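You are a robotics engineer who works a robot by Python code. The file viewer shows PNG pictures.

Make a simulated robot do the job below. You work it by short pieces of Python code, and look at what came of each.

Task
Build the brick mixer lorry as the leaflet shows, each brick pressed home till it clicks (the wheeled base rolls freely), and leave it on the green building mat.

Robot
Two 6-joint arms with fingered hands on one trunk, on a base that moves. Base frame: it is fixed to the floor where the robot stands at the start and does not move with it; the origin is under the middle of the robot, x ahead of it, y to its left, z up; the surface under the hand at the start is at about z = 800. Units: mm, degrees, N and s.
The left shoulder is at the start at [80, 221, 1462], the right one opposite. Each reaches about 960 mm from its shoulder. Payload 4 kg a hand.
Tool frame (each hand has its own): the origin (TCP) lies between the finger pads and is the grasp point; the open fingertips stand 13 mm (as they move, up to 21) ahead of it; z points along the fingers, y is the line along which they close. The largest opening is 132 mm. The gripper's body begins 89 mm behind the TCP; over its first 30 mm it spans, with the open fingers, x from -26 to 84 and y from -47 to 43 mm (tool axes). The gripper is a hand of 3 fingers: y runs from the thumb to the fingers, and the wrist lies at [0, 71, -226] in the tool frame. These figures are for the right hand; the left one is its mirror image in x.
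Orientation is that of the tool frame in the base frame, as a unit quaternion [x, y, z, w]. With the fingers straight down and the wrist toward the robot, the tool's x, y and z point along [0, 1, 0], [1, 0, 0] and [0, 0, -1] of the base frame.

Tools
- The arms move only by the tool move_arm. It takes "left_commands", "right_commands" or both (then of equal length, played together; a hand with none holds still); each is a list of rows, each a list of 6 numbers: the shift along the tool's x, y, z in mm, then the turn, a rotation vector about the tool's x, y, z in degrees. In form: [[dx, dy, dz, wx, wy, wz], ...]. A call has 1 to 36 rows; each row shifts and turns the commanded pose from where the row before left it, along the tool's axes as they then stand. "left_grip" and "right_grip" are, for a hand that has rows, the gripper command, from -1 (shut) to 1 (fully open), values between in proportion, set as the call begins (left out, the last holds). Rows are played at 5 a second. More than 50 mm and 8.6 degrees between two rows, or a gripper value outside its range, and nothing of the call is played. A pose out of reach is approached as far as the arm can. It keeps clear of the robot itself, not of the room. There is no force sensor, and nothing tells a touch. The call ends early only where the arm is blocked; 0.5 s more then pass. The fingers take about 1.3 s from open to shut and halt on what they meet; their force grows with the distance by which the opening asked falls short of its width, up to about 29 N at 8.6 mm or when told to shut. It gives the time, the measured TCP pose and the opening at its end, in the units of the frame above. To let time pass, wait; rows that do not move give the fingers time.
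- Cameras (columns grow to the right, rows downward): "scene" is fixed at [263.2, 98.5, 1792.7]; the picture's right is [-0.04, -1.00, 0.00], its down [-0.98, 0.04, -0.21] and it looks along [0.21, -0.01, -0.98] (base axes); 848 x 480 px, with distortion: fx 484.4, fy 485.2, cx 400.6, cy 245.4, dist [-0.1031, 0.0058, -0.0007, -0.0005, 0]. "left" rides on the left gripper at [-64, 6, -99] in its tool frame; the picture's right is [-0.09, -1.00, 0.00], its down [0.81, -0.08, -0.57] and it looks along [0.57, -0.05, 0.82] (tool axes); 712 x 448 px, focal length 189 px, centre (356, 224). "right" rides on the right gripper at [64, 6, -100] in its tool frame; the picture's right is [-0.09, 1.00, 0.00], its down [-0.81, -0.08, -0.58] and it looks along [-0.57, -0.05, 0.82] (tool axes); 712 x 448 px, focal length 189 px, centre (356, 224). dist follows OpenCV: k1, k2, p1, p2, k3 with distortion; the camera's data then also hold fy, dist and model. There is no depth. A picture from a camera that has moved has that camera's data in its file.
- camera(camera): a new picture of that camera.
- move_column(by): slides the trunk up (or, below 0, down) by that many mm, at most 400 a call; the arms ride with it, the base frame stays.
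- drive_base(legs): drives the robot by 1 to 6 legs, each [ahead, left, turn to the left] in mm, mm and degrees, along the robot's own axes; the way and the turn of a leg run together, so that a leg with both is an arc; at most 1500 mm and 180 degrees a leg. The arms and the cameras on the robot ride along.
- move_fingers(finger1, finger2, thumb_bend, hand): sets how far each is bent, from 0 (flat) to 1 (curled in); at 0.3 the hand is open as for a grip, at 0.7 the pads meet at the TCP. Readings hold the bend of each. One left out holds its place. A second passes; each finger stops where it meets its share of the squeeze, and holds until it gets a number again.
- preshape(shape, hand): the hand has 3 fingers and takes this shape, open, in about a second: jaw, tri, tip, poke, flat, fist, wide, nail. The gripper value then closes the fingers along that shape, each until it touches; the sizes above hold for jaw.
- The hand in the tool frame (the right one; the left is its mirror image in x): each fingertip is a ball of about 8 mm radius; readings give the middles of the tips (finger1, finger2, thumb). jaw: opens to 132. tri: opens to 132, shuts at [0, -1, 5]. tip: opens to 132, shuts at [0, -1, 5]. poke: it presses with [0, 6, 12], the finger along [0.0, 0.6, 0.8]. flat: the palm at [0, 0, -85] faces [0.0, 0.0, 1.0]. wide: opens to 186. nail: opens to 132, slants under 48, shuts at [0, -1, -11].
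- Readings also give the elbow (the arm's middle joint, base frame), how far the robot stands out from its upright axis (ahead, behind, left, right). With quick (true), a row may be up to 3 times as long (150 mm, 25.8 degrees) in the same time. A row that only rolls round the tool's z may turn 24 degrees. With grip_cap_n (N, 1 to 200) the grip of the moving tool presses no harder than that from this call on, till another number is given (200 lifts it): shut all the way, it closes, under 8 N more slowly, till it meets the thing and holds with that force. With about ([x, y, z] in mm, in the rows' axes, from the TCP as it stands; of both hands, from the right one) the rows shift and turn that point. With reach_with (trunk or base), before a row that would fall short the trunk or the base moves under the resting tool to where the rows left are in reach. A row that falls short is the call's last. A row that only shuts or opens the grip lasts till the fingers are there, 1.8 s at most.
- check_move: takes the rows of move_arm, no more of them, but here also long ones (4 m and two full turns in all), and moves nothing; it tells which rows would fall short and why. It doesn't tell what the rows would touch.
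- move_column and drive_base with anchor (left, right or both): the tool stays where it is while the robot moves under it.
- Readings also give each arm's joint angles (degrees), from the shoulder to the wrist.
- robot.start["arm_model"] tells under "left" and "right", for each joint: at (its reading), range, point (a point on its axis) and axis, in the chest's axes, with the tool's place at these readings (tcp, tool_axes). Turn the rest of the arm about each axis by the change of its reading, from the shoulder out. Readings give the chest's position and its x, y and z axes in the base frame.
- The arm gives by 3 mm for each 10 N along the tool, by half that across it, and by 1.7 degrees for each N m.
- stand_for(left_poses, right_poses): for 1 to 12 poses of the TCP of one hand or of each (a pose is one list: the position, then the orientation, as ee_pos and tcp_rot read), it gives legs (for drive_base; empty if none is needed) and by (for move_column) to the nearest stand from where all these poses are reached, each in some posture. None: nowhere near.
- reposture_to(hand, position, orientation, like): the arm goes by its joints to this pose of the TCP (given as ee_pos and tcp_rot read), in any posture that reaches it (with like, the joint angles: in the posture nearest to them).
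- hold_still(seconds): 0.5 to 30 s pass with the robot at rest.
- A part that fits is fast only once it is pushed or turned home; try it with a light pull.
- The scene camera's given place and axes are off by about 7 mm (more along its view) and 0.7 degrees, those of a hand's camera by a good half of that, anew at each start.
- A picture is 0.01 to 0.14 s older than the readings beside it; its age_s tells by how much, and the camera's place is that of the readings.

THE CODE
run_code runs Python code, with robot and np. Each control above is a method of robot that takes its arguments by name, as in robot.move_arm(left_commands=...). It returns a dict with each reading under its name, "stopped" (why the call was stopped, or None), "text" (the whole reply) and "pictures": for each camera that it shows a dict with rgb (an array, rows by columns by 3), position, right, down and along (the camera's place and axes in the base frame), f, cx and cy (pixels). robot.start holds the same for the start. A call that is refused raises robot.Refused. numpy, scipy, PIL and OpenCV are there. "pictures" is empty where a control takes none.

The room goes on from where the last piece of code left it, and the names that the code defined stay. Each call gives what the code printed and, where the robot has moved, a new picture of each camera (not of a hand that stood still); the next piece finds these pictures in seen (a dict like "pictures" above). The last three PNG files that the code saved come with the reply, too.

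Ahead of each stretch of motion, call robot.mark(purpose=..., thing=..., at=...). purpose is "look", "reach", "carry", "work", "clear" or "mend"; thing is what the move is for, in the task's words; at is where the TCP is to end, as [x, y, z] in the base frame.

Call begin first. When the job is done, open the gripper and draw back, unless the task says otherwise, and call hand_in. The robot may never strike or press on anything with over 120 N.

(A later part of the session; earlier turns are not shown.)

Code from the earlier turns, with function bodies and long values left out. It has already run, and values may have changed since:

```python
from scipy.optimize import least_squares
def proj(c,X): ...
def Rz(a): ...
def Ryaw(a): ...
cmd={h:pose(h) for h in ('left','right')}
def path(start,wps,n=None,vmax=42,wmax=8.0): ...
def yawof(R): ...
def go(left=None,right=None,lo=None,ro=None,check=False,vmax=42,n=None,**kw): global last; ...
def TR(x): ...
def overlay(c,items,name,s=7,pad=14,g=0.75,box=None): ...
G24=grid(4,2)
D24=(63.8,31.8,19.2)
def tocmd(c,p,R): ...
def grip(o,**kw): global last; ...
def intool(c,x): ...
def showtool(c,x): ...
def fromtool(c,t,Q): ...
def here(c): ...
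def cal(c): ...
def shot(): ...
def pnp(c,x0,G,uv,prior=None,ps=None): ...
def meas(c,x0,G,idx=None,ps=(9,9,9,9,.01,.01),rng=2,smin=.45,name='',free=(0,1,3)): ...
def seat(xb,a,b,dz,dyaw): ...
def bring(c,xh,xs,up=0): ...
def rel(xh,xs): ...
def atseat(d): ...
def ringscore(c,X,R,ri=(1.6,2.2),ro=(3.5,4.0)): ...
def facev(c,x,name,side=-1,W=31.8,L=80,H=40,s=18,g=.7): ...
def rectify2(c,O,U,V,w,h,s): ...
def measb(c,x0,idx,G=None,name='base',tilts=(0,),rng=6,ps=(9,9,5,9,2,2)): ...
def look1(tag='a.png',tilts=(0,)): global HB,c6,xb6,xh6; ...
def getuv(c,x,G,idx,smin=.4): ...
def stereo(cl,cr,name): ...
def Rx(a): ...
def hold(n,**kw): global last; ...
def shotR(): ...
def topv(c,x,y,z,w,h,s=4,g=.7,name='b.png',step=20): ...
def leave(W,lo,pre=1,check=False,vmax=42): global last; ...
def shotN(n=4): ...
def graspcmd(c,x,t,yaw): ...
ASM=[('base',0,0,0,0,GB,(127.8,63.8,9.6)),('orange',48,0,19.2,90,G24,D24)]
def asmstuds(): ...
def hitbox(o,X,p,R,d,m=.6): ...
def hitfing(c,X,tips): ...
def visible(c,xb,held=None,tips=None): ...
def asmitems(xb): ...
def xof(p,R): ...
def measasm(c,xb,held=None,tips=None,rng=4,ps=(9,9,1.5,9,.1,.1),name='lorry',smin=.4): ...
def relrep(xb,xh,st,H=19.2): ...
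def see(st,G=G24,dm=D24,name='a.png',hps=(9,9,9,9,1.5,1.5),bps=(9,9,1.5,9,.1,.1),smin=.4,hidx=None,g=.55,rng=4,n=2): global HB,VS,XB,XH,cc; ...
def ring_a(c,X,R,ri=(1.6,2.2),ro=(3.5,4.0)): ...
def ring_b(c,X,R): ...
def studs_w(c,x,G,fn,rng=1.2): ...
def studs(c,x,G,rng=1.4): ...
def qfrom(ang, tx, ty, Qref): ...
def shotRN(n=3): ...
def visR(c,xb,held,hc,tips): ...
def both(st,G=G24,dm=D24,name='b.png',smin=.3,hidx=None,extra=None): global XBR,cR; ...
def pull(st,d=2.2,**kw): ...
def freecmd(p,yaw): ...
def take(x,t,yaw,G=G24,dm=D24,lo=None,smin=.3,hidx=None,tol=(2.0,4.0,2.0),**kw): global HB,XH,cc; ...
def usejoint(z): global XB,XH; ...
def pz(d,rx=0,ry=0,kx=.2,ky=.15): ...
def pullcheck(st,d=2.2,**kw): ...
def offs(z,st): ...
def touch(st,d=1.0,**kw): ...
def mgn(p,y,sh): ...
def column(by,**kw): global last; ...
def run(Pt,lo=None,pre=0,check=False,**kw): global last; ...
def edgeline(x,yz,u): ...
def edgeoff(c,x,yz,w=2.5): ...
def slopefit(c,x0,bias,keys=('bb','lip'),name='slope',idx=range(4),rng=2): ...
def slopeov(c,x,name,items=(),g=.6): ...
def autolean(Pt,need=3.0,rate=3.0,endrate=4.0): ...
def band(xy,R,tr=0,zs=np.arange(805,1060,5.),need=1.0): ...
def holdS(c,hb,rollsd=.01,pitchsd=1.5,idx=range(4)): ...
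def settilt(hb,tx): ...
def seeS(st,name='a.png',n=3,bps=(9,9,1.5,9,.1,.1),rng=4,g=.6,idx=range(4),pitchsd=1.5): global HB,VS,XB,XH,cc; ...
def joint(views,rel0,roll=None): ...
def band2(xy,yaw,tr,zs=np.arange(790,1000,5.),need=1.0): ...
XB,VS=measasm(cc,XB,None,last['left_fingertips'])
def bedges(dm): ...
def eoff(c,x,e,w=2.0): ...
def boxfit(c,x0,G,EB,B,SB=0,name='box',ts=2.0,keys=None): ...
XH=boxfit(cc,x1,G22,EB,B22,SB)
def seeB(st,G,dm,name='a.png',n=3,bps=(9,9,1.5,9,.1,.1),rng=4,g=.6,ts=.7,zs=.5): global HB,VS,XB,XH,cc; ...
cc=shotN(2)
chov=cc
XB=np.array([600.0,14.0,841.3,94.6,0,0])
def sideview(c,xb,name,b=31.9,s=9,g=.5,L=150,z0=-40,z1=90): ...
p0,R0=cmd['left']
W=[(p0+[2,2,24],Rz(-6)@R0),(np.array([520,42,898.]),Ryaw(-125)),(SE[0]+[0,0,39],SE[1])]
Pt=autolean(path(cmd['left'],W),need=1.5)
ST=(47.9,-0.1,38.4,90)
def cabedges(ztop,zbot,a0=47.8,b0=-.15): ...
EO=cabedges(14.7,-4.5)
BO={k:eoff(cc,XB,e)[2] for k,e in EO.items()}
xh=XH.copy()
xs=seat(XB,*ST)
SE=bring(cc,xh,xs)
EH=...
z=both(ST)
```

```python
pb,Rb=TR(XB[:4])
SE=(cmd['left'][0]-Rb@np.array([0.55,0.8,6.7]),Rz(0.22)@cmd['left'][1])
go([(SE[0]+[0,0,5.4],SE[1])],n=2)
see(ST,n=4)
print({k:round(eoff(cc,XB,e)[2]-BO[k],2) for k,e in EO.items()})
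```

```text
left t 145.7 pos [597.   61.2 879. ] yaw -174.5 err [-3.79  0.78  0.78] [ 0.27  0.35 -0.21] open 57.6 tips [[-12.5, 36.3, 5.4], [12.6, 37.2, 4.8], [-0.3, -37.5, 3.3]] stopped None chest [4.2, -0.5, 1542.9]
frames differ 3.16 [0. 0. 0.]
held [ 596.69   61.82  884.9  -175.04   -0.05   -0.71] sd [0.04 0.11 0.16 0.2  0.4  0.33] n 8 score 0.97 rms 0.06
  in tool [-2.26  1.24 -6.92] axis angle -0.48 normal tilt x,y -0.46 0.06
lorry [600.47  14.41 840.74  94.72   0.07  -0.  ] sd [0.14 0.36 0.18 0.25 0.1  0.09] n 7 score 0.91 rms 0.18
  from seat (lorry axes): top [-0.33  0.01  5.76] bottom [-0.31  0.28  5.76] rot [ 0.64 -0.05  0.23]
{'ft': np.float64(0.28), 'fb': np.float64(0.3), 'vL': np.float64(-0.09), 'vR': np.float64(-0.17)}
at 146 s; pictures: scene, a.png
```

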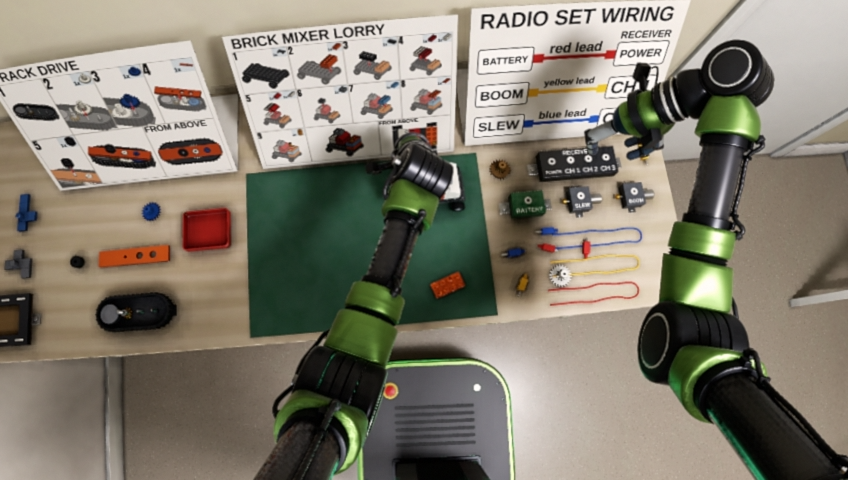

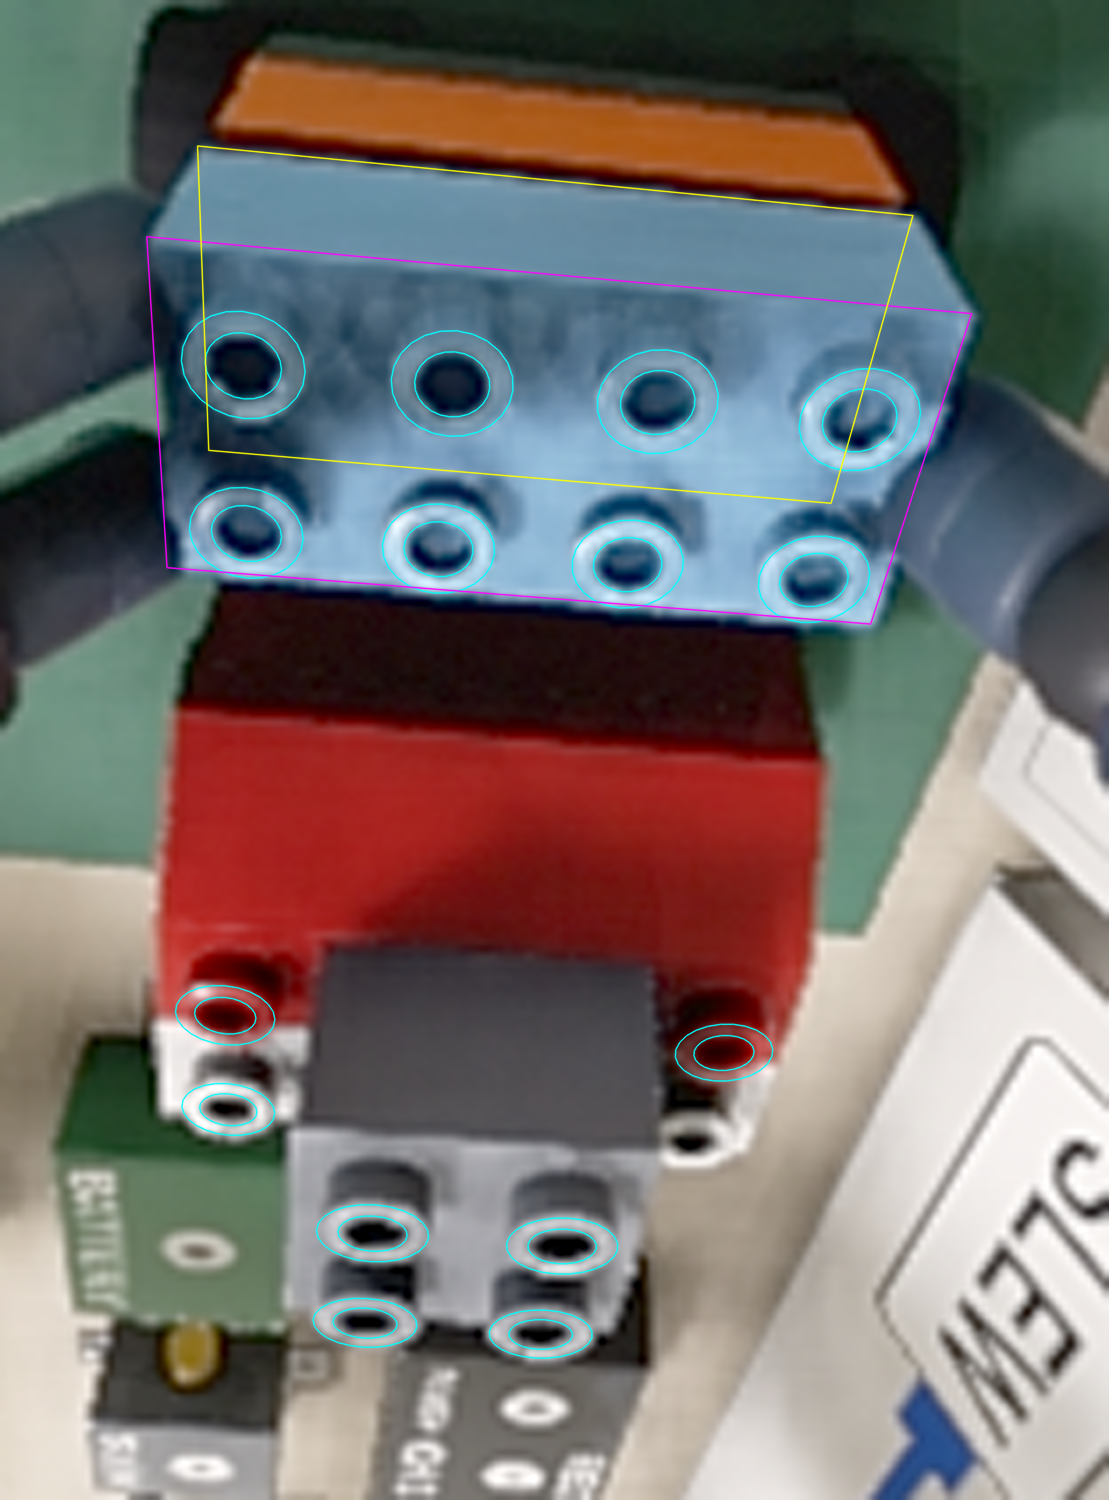

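```python
SE=(cmd['left'][0]-Rb@np.array([-0.1,0.0,5.55]),cmd['left'][1])
def measE(c,xb,S,EO,BO,ps=(9,9,9,9,.3,.3),name='lorry+edges',smin=.4):
    x=xb.copy(); uv,sc=studs(c,x,S); ok=sc>smin; S=S[ok]; uv=uv[ok]; x0=np.r_[xb[:4],0,0]
    for it in range(2):
        E_={k:eoff(c,x,e) for k,e in EO.items()}
        def res(x):
            p,R=TR(x); r=[((proj(c,p+S@R.T)-uv)/.15).ravel()]
            for k in EO: r.append([((E_[k][0]-proj(c,(p+R@np.mean(EO[k],0))[None])[0])@E_[k][1]-BO[k])/.15])
            return np.concatenate(r+[(x-x0)/np.array(ps)])
        r=least_squares(res,x,loss='soft_l1',f_scale=1.5); x=r.x
    print(name,x,'sd',np.sqrt(np.diag(np.linalg.inv(r.jac.T@r.jac))),'edge res',r.fun[2*len(S):-6]*.15); return x
touch(ST,n=4)
E2={k:EO[k] for k in ('fb','vL','vR')}
XB=measE(cc,XB,VS,E2,BO); relrep(XB,XH,ST)
```

```text
left t 146.7 pos [598.7  60.4 875.2] yaw -174.6 err [-2.08 -0.11  1.53] [ 0.2   0.1  -0.37] open 57.5 tips [[-12.5, 36.3, 5.4], [12.6, 37.2, 4.8], [-0.3, -37.5, 3.3]] stopped None chest [3.3, -0.9, 1543.3]
frames differ 4.46 [0. 0. 0.]
held [ 597.24   63.73  883.41 -175.17   -0.01   -0.77] sd [0.05 0.13 0.2  0.21 0.44 0.35] n 8 score 0.97 rms 0.10
  in tool [-2.25  1.35 -7.22] axis angle -0.50 normal tilt x,y -0.40 -0.03
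lorry [601.15  16.33 841.82  95.13   0.3    0.03] sd [0.17 0.34 0.15 0.25 0.15 0.16] n 7 score 0.95 rms 0.12
  from seat (lorry axes): top [-0.37 -0.03  3.22] bottom [-0.35  0.16  3.22] rot [ 0.47 -0.05 -0.29]
lorry+edges [601.14  16.25 841.79  95.     0.34   0.06] sd [0.14 0.09 0.07 0.18 0.15 0.17] edge res [ 0.06 -0.01  0.05]
  from seat (lorry axes): top [-0.3   0.09  3.26] bottom [-0.27  0.27  3.26] rot [ 0.43 -0.07 -0.17]
at 147 s; pictures: scene, a.png
```

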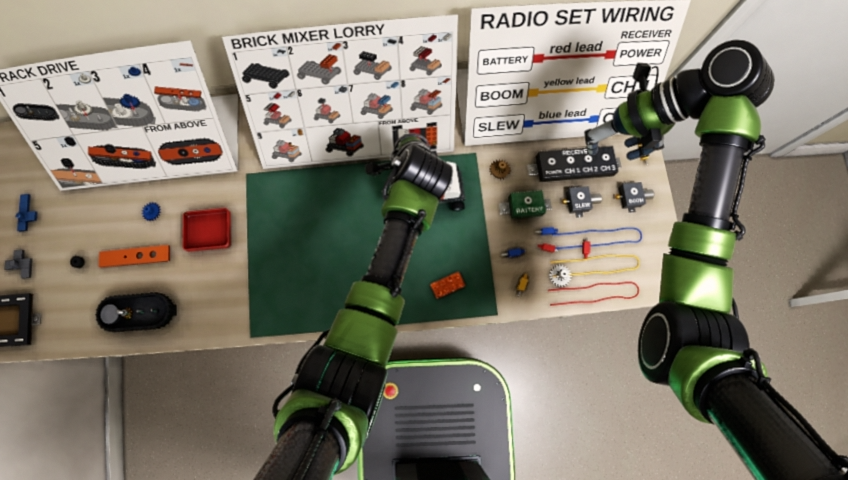

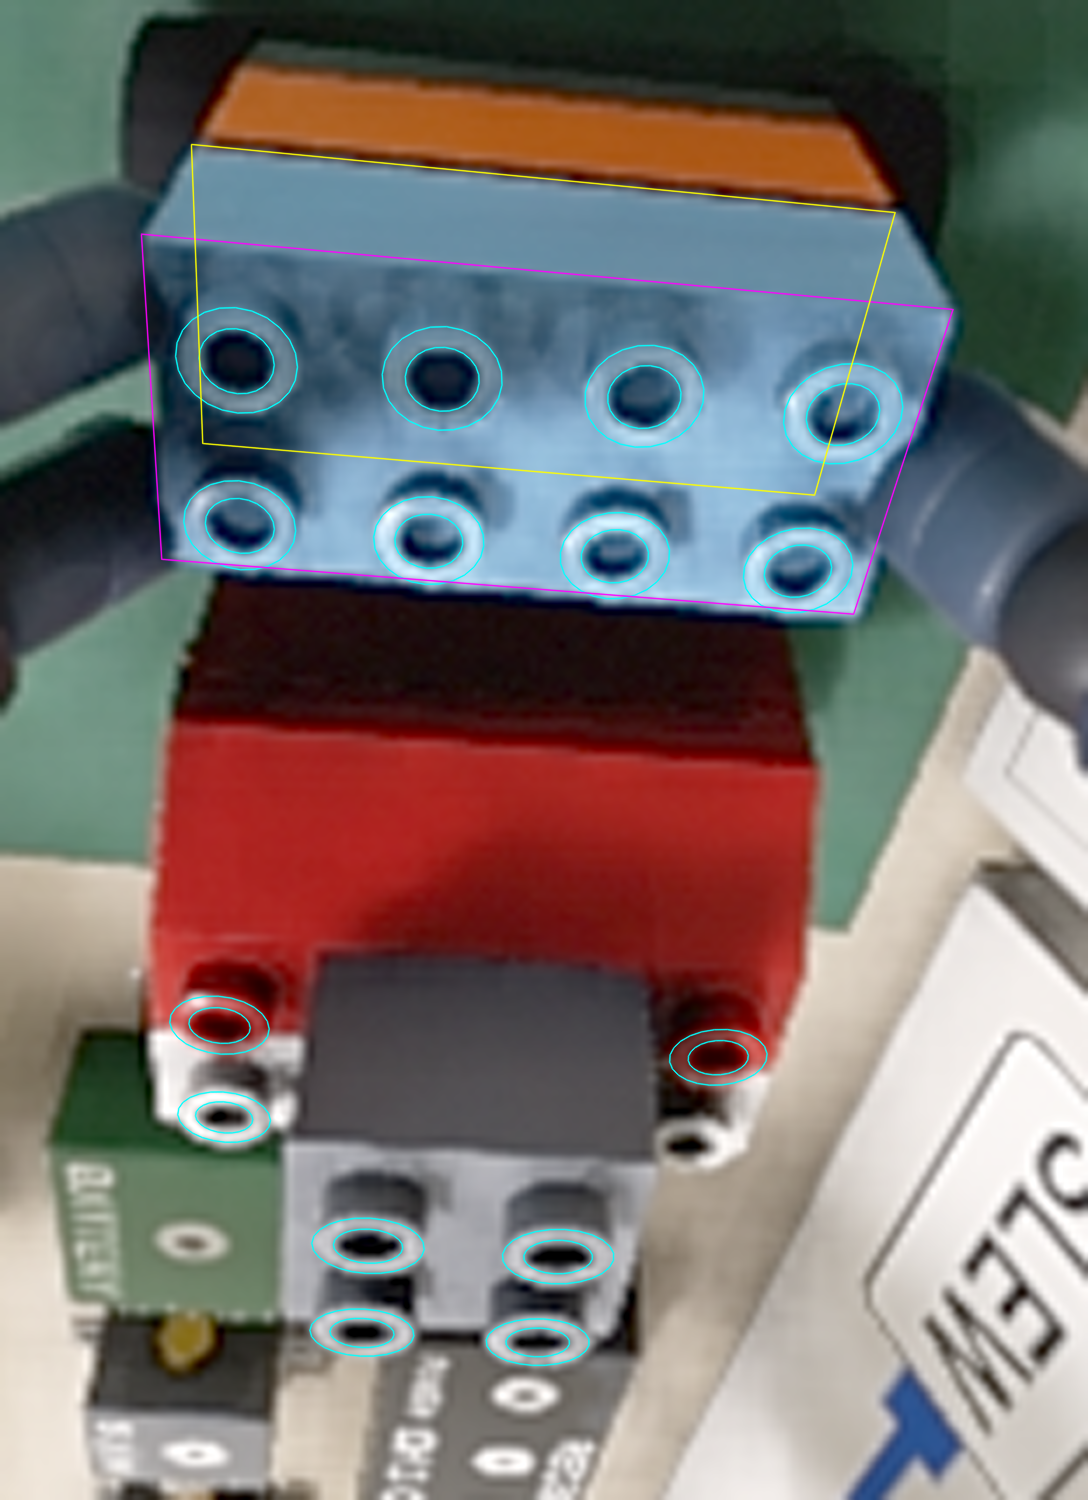

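```python
robot.mark(purpose='work',thing='blue brick',at=[598,61,872])
go([pz(-15,rx=0.6,ry=0.9)],vmax=4)
see(ST,n=4,bps=(9,9,4,9,1,1),hps=(9,9,9,9,3,3))
XB=measE(cc,XB,VS,E2,BO,ps=(9,9,9,9,1,1)); relrep(XB,XH,ST)
z=both(ST); print(offs(z,ST))
```

```text
left t 148.1 pos [599.1  61.5 869.8] yaw -174.7 err [ 1.32 -1.26 12.13] [ 0.01 -0.86 -0.46] open 57.7 tips [[-11.7, 37.8, 5.1], [12.1, 37.8, 4.6], [0.6, -36.6, 3.3]] stopped None chest [-0.6, -1.8, 1543.4]
frames differ 0.83 [0. 0. 0.]
held [ 597.39   61.76  879.47 -175.3     0.49   -0.74] sd [0.04 0.12 0.18 0.2  0.43 0.34] n 8 score 0.97 rms 0.08
  in tool [-2.24  1.95 -8.44] axis angle -0.51 normal tilt x,y -1.16 -0.13
lorry [601.51  14.13 841.54  95.21   0.02   0.25] sd [0.18 0.39 0.14 0.26 0.16 0.23] n 7 score 0.98 rms 0.17
  from seat (lorry axes): top [-0.26 -0.11 -0.26] bottom [-0.35  0.19 -0.26] rot [ 0.72  0.23 -0.5 ]
lorry+edges [601.48  14.22 841.57  95.26   0.02   0.21] sd [0.15 0.09 0.06 0.2  0.16 0.18] edge res [ 0.05 -0.04  0.04]
  from seat (lorry axes): top [-0.32 -0.16 -0.32] bottom [-0.43  0.13 -0.32] rot [ 0.72  0.27 -0.55]
R lorry [600.45   9.06 838.78  94.93   0.43  -0.08] sd [0.32 0.43 0.68 0.29 0.2  0.32] n 12 score 0.77 rms 0.10
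rel [47.77  0.01 38.24 89.93  0.12 -0.27] sd [0.24 0.2  0.25 0.19 0.42 0.2 ] rms 0.22699917022875646
[-0.13  0.11 -0.16]
at 148 s; pictures: scene, left, a.png, b.png
```

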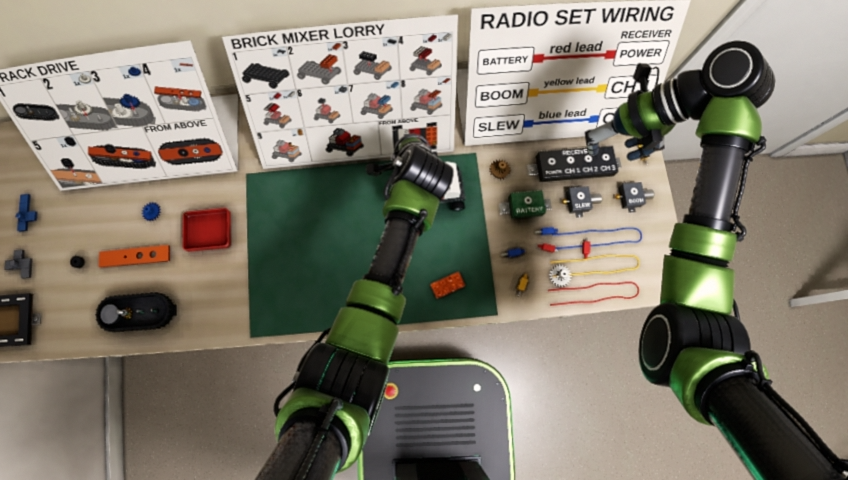

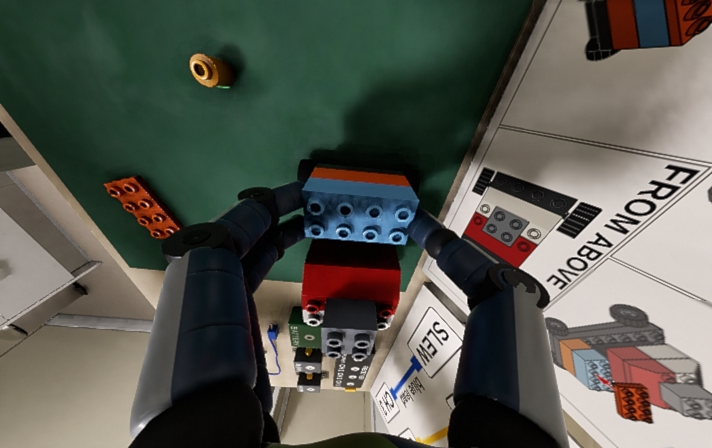

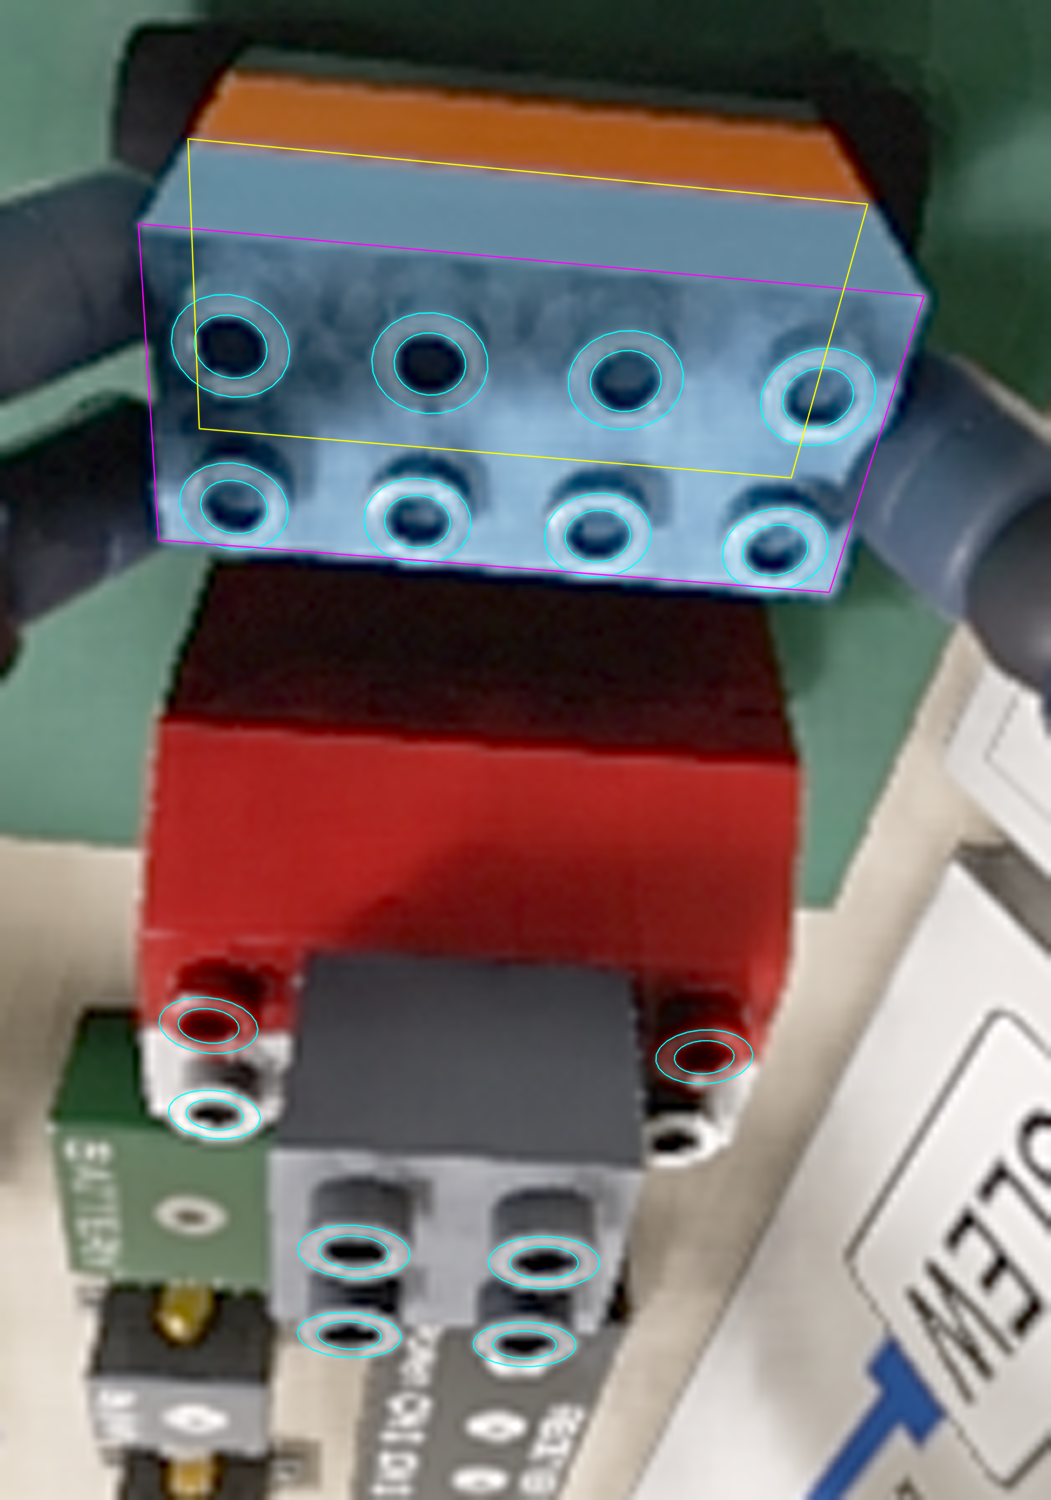

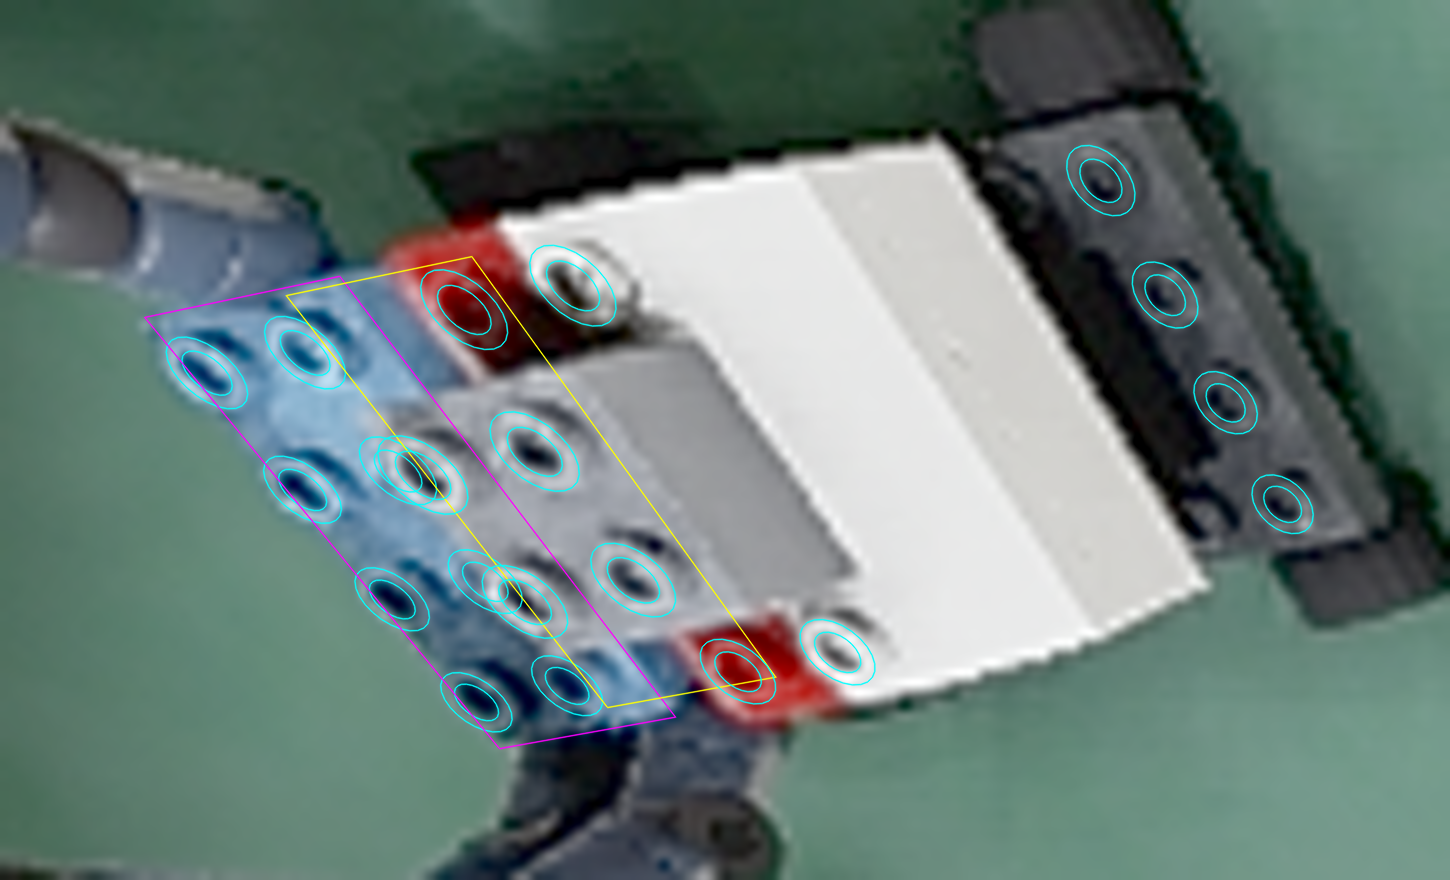

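```python
pull(ST,2.0,n=3,bps=(9,9,4,9,1,2),hps=(9,9,9,9,3,3))
XB=measE(cc,XB,VS,E2,BO,ps=(9,9,9,9,1,2)); relrep(XB,XH,ST)
```

```text
left t 149.4 pos [597.8  61.5 873.7] yaw -174.5 err [-2.98  0.99 -0.97] [ 0.05 -0.07 -0.21] open 57.7 tips [[-11.7, 37.8, 5.1], [12.1, 37.8, 4.6], [0.6, -36.6, 3.3]] stopped None chest [4.6, 0.2, 1542.6]
frames differ 4.37 [0. 0. 0.]
held [ 596.     62.91  881.09 -174.98   -0.41    0.17] sd [0.05 0.14 0.2  0.22 0.43 0.35] n 8 score 0.96 rms 0.11
  in tool [-2.1   1.9  -7.14] axis angle -0.24 normal tilt x,y 0.02 0.63
lorry [600.41  16.06 842.27  95.52  -0.34  -0.78] sd [0.19 0.43 0.16 0.25 0.15 0.25] n 7 score 0.95 rms 0.19
  from seat (lorry axes): top [-0.32 -0.25 -0.23] bottom [-0.48 -0.18 -0.23] rot [ 0.16  0.38 -0.5 ]
lorry+edges [600.53  16.01 842.26  95.37  -0.38  -0.77] sd [0.14 0.1  0.06 0.18 0.15 0.2 ] edge res [0.07 0.   0.09]
  from seat (lorry axes): top [-0.27 -0.04 -0.2 ] bottom [-0.42  0.05 -0.2 ] rot [ 0.21  0.37 -0.34]
at 149 s; pictures: scene, left, a.png
```

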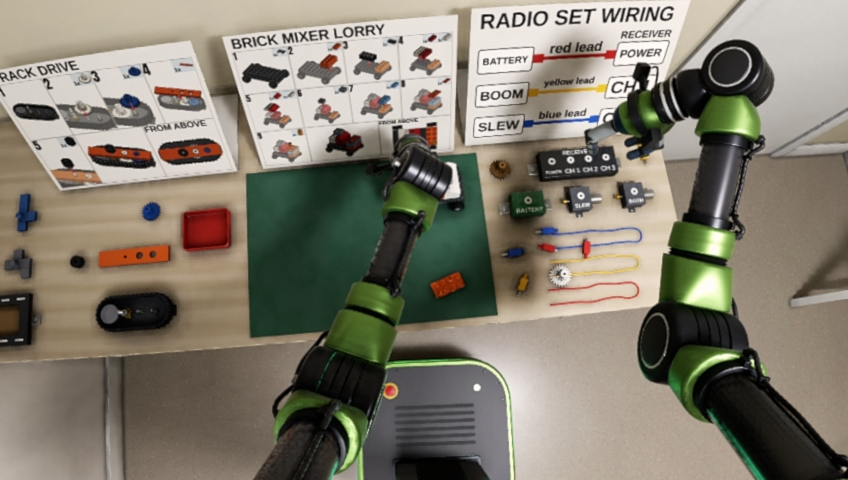

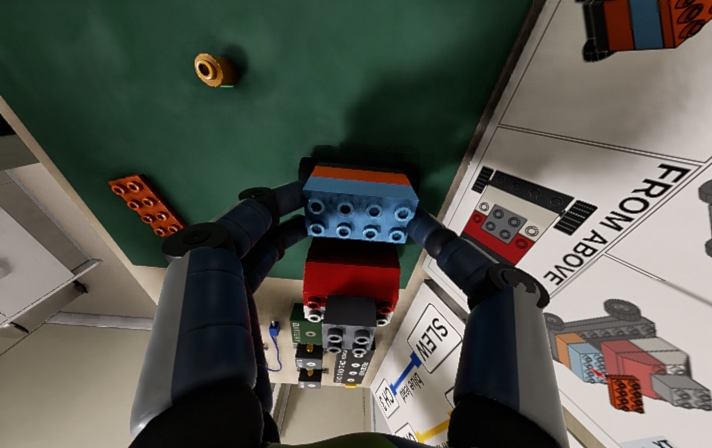

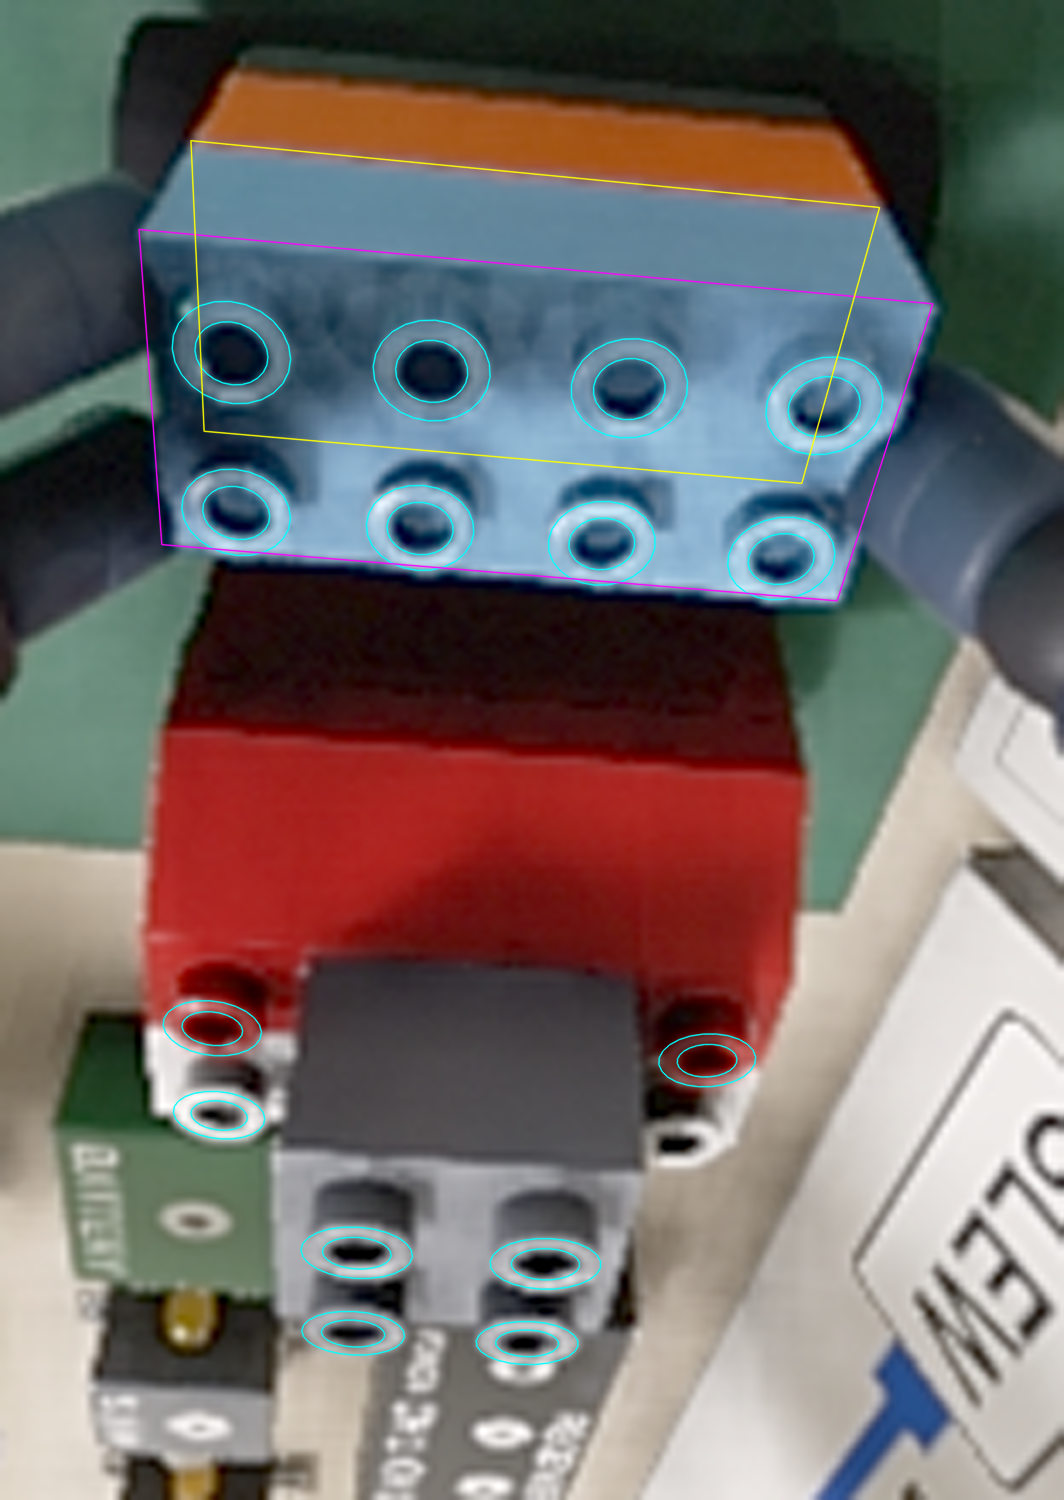

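```python
ASM.append(('blue',47.75,-0.1,38.4,90,G24,D24)); DP=(63.8,31.8,6.4)
xpl=meas(chov,[401.5,-6.75,816.5,-68],G24,ps=(9,9,1.5,9,.01,.01),name='plate',rng=5,smin=.3)
W=[(SE[0]+[0,1,26],SE[1]),(np.array([552,52,906.]),Ryaw(-150)),(np.array([450,12,872.]),Ryaw(-98)),freecmd([401.5,-6.5,846],xpl[3])]
Pt=autolean(path((SE[0]+[0,0,-1],SE[1]),W),need=1.5)
for p,R in Pt: print(p.round(0),round(yawof(R)),(p+R@[0,-49,4]).round(0),(p+R@[12,49,4]).round(0))
robot.mark(purpose='clear',thing='blue brick',at=[598,61,900])
go([(SE[0]+[0,0,-1.0],SE[1])],n=1)
grip(80)
robot.mark(purpose='reach',thing='orange plate',at=[402,-7,818])
if run(Pt):
    cc=shotN(3); x1=meas(cc,np.r_[xpl[:2],815.7,xpl[3]],G24,ps=(9,9,1.5,9,.01,.01),name='plate',rng=5,smin=.3); showtool(cc,x1)
    overlay(cc,[(x1,G24,DP)],'a.png',s=10,pad=25)
```

```text
plate [401.43  -8.54 816.37 -67.85   0.     0.  ] sd [0.03 0.04 0.21 0.08 0.01 0.01] n 8 score 0.97 rms 0.08
need [0. 0. 0. 0. 0. 0. 0. 0. 0. 0. 0. 0. 0. 0. 0.] lean [0. 0. 0. 0. 0. 0. 0. 0. 0. 0. 0. 0. 0. 0. 0.]
[601.  61. 896.] -174 [649.  66. 892.] [553.  45. 893.]
[594.  60. 903.] -167 [641.  71. 898.] [549.  38. 899.]
[574.  57. 905.] -159 [620.  74. 901.] [533.  28. 901.]
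[554.  52. 906.] -151 [597.  76. 902.] [517.  18. 902.]
[537.  48. 905.] -143 [577.  77. 901.] [506.   9. 901.]
[521.  42. 901.] -135 [555.  77. 897.] [495.  -1. 897.]
[504.  35. 896.] -126 [533.  75. 892.] [485. -11. 892.]
[488.  28. 889.] -118 [511.  71. 885.] [475. -21. 885.]
[472.  21. 882.] -110 [489.  67. 878.] [466. -29. 878.]
[457.  15. 875.] -102 [467.  63. 871.] [459. -36. 871.]
[443.   9. 869.] -94 [446.  58. 865.] [452. -40. 865.]
[430.   4. 862.] -86 [426.  53. 858.] [446. -44. 858.]
[418.  -1. 855.] -78 [407.  47. 851.] [440. -46. 851.]
[408.  -5. 848.] -71 [392.  42. 844.] [436. -47. 844.]
[404.  -7. 845.] -68 [385.  39. 841.] [433. -47. 841.]
left t 150.0 pos [597.5  61.9 872. ] yaw -174.6 err [-3.28  1.39  0.33] [ 0.05 -0.07 -0.29] open 57.7 tips [[-11.7, 37.8, 5.1], [12.1, 37.8, 4.6], [0.6, -36.6, 3.3]] stopped None chest [4.7, 0.1, 1542.7]
left t 151.1 pos [597.4  61.9 871.7] yaw -174.6 err [-3.38  1.39  0.03] [ 0.05 -0.07 -0.29] open 78.8 tips [[-11.7, 47.5, 4.9], [12.7, 48.3, 4.9], [0.3, -48.5, 4.0]] stopped None chest [4.5, 0.1, 1542.7]
left t 154.6 pos [400.5  -3.4 845. ] yaw -68.3 err [-3.3  3.1 -0.3] [ 0.4  -0.27 -0.47] open 79.0 tips [[-11.7, 47.5, 4.9], [12.7, 48.3, 4.9], [0.3, -48.5, 4.0]] stopped None chest [3.2, -1.0, 1543.4]
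frames differ 5.21 [0. 0. 0.]
plate [402.44  -8.74 815.59 -67.98   0.     0.  ] sd [0.12 0.07 0.26 0.13 0.01 0.01] n 8 score 0.88 rms 0.06
  in tool [-0.77  3.95 28.87] axis angle 0.38 normal tilt x,y 0.59 -0.13
at 155 s; pictures: scene, left, a.png
```

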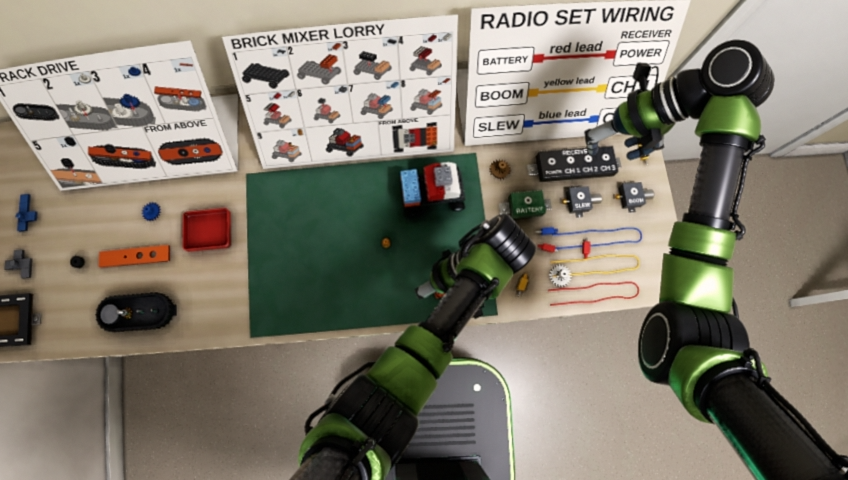

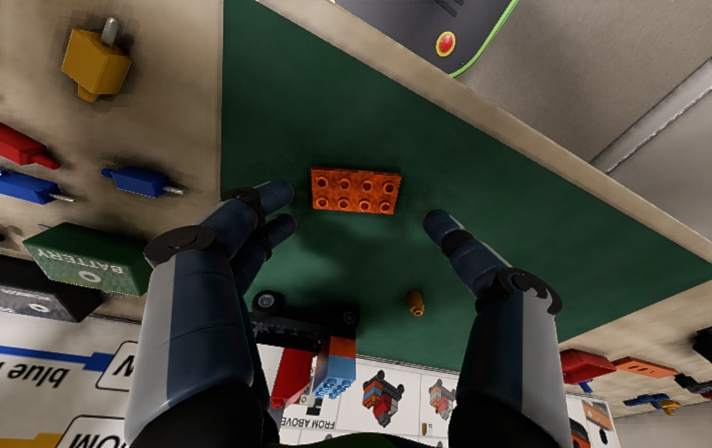

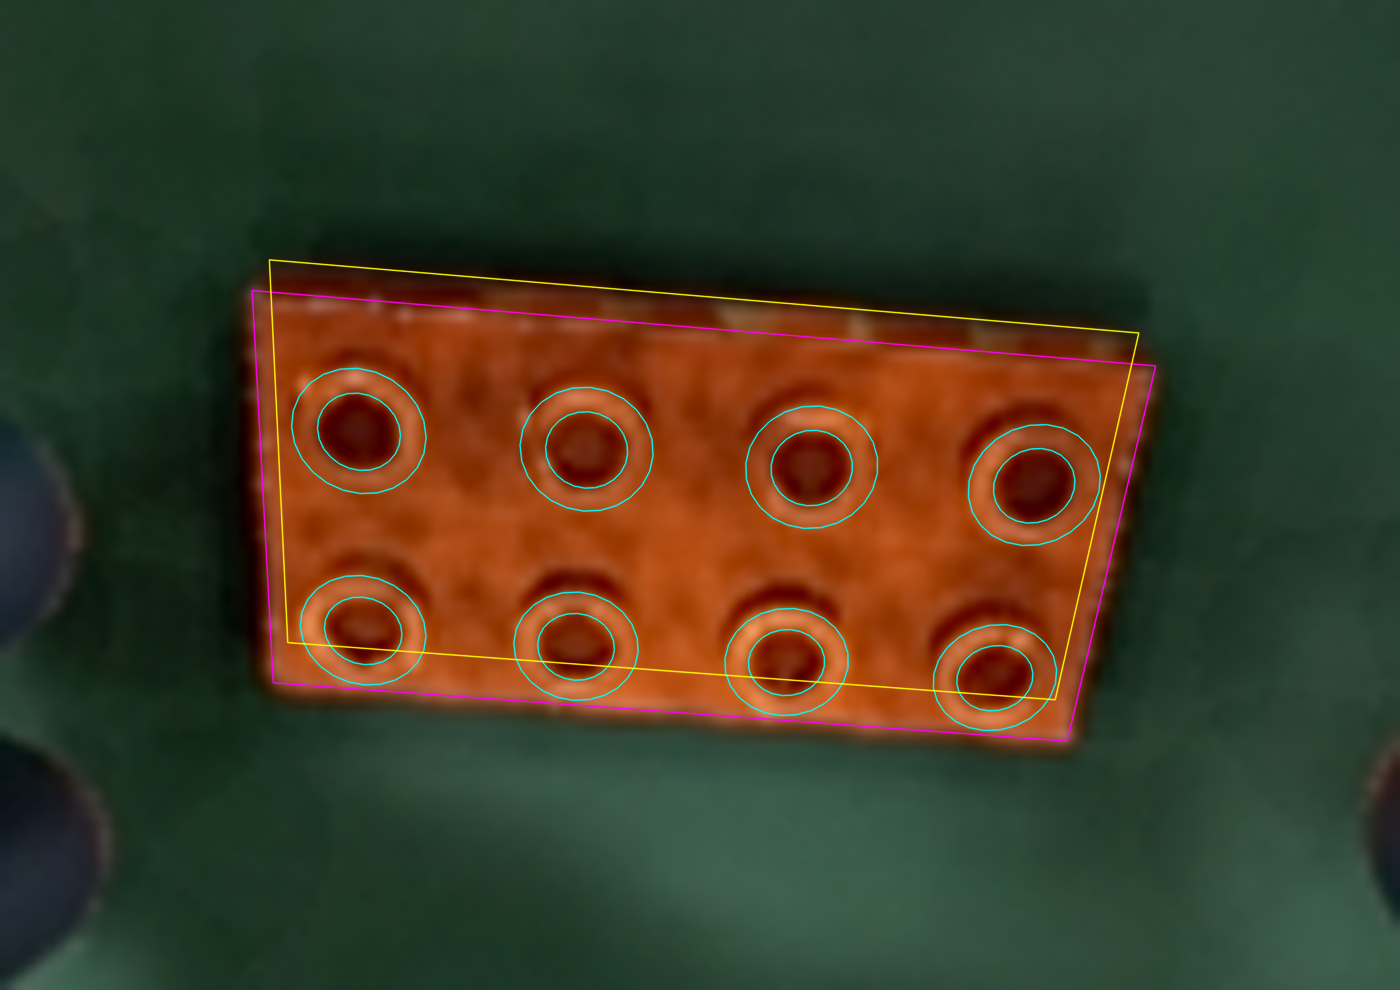

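```python
R=Ryaw(x1[3])@Rx(-0.8); t=np.array([-1.8,0.8,2.3])
g_=tocmd(cc,x1[:3]-R@t,R)
go([(g_[0]+[0,0,6],g_[1]),g_],vmax=9)
cc=shotN(3); x1=meas(cc,x1,G24,ps=(9,9,1.5,9,.01,.01),name='plate',rng=3,smin=.3); showtool(cc,x1)
overlay(cc,[(x1,G24,DP)],'a.png',s=10,pad=35)
```

```text
left t 155.7 pos [402.7  -6.  819. ] yaw -67.8 err [-3.45  2.84  0.3 ] [-0.   -0.07 -0.38] open 79.0 tips [[-11.7, 47.5, 4.9], [12.7, 48.3, 4.9], [0.3, -48.5, 4.0]] stopped None chest [3.2, -1.0, 1543.4]
frames differ 0.96 [0. 0. 0.]
plate [401.92  -7.66 814.28 -67.92   0.     0.  ] sd [0.11 0.06 0.19 0.11 0.01 0.01] n 8 score 0.91 rms 0.08
  in tool [-1.25  0.26  3.36] axis angle -0.05 normal tilt x,y -0.26 0.87
at 156 s; pictures: scene, left, a.png
```

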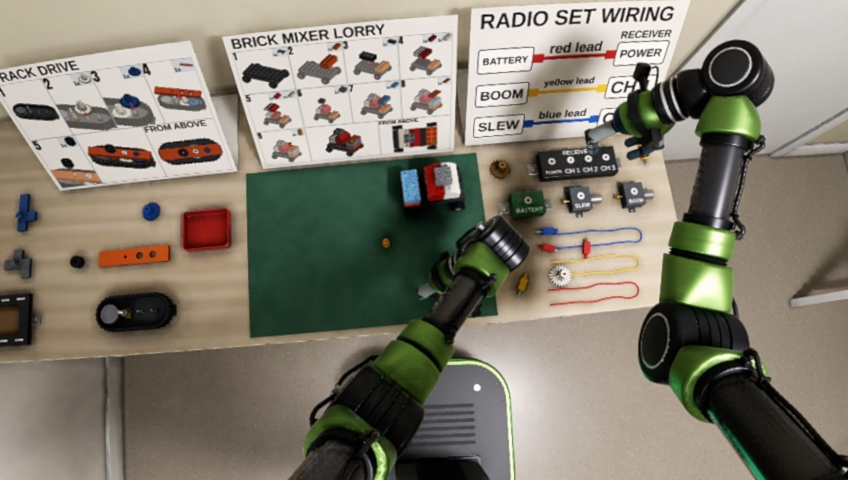

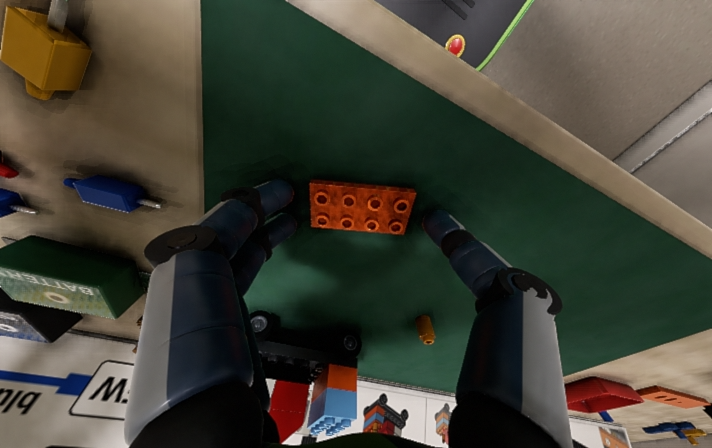

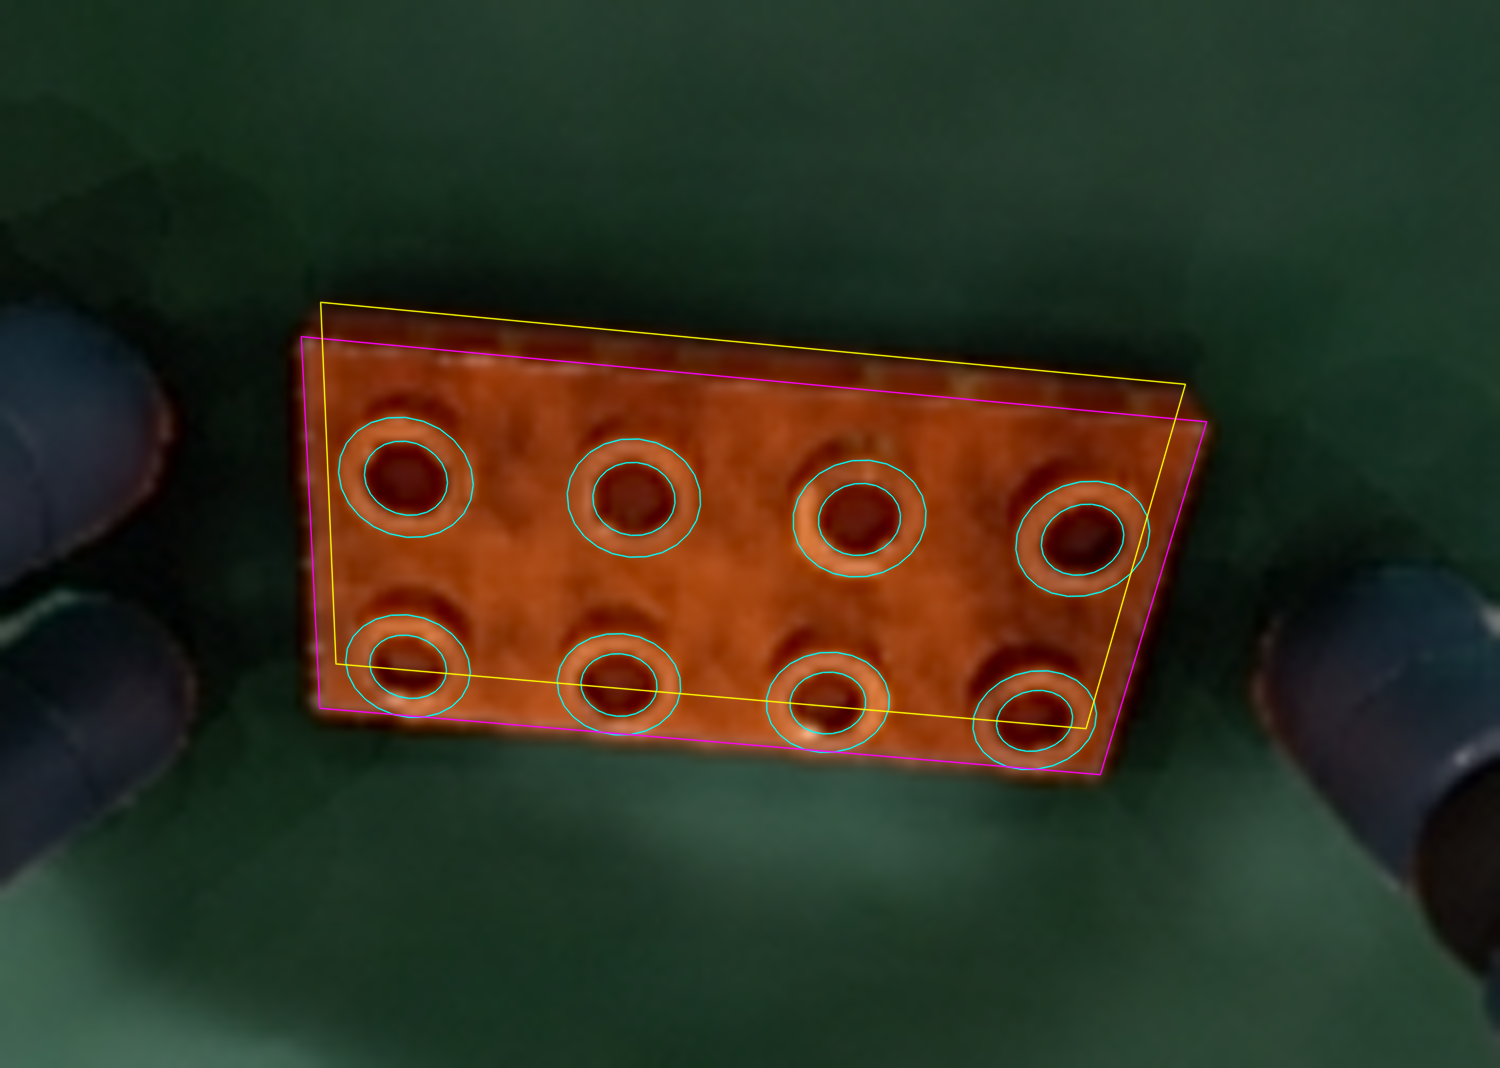

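```python
go([(cmd['left'][0]+cmd['left'][1]@np.array([0.4,-0.3,1.4]),cmd['left'][1])],n=1)
cc=shotN(2); x1=meas(cc,x1,G24,ps=(9,9,1.5,9,.01,.01),name='plate',rng=3,smin=.3); showtool(cc,x1)
if intool(cc,x1)[0][2]<3.2:
    grip(0)
    cc=shotN(3); XH=meas(cc,x1,G24,ps=(9,9,3,9,2,2),name='gripped',smin=.3,rng=3); showtool(cc,XH); HB=intool(cc,XH)
    overlay(cc,[(XH,G24,DP)],'a.png',s=10,pad=35)
```

```text
left t 156.3 pos [403.7  -7.2 816.7] yaw -67.8 err [-2.7   1.24 -0.59] [-0.   -0.07 -0.38] open 79.0 tips [[-11.7, 47.5, 4.9], [12.7, 48.3, 4.9], [0.3, -48.5, 4.0]] stopped None chest [3.2, -1.0, 1543.4]
frames differ 1.79 [0. 0. 0.]
plate [400.51  -7.08 815.05 -68.     0.    -0.  ] sd [0.1  0.06 0.18 0.12 0.01 0.01] n 8 score 0.92 rms 0.09
  in tool [-2.31  0.21  1.38] axis angle -0.14 normal tilt x,y -0.26 0.87
left t 157.8 pos [403.6  -6.6 816.7] yaw -67.8 err [-2.8   1.84 -0.59] [-0.   -0.07 -0.38] open 56.2 tips [[-12.5, 35.9, 4.5], [12.0, 35.0, 5.0], [-0.3, -36.5, 3.3]] stopped None chest [2.9, -0.9, 1543.4]
frames differ 5.88 [0. 0. 0.]
gripped [401.69  -6.62 815.86 -68.13   0.36   0.13] sd [0.11 0.06 0.2  0.22 0.49 0.41] n 8 score 0.91 rms 0.09
  in tool [-2.19  0.8   2.45] axis angle -0.17 normal tilt x,y -0.65 1.06
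at 158 s; pictures: scene, left, a.png
```

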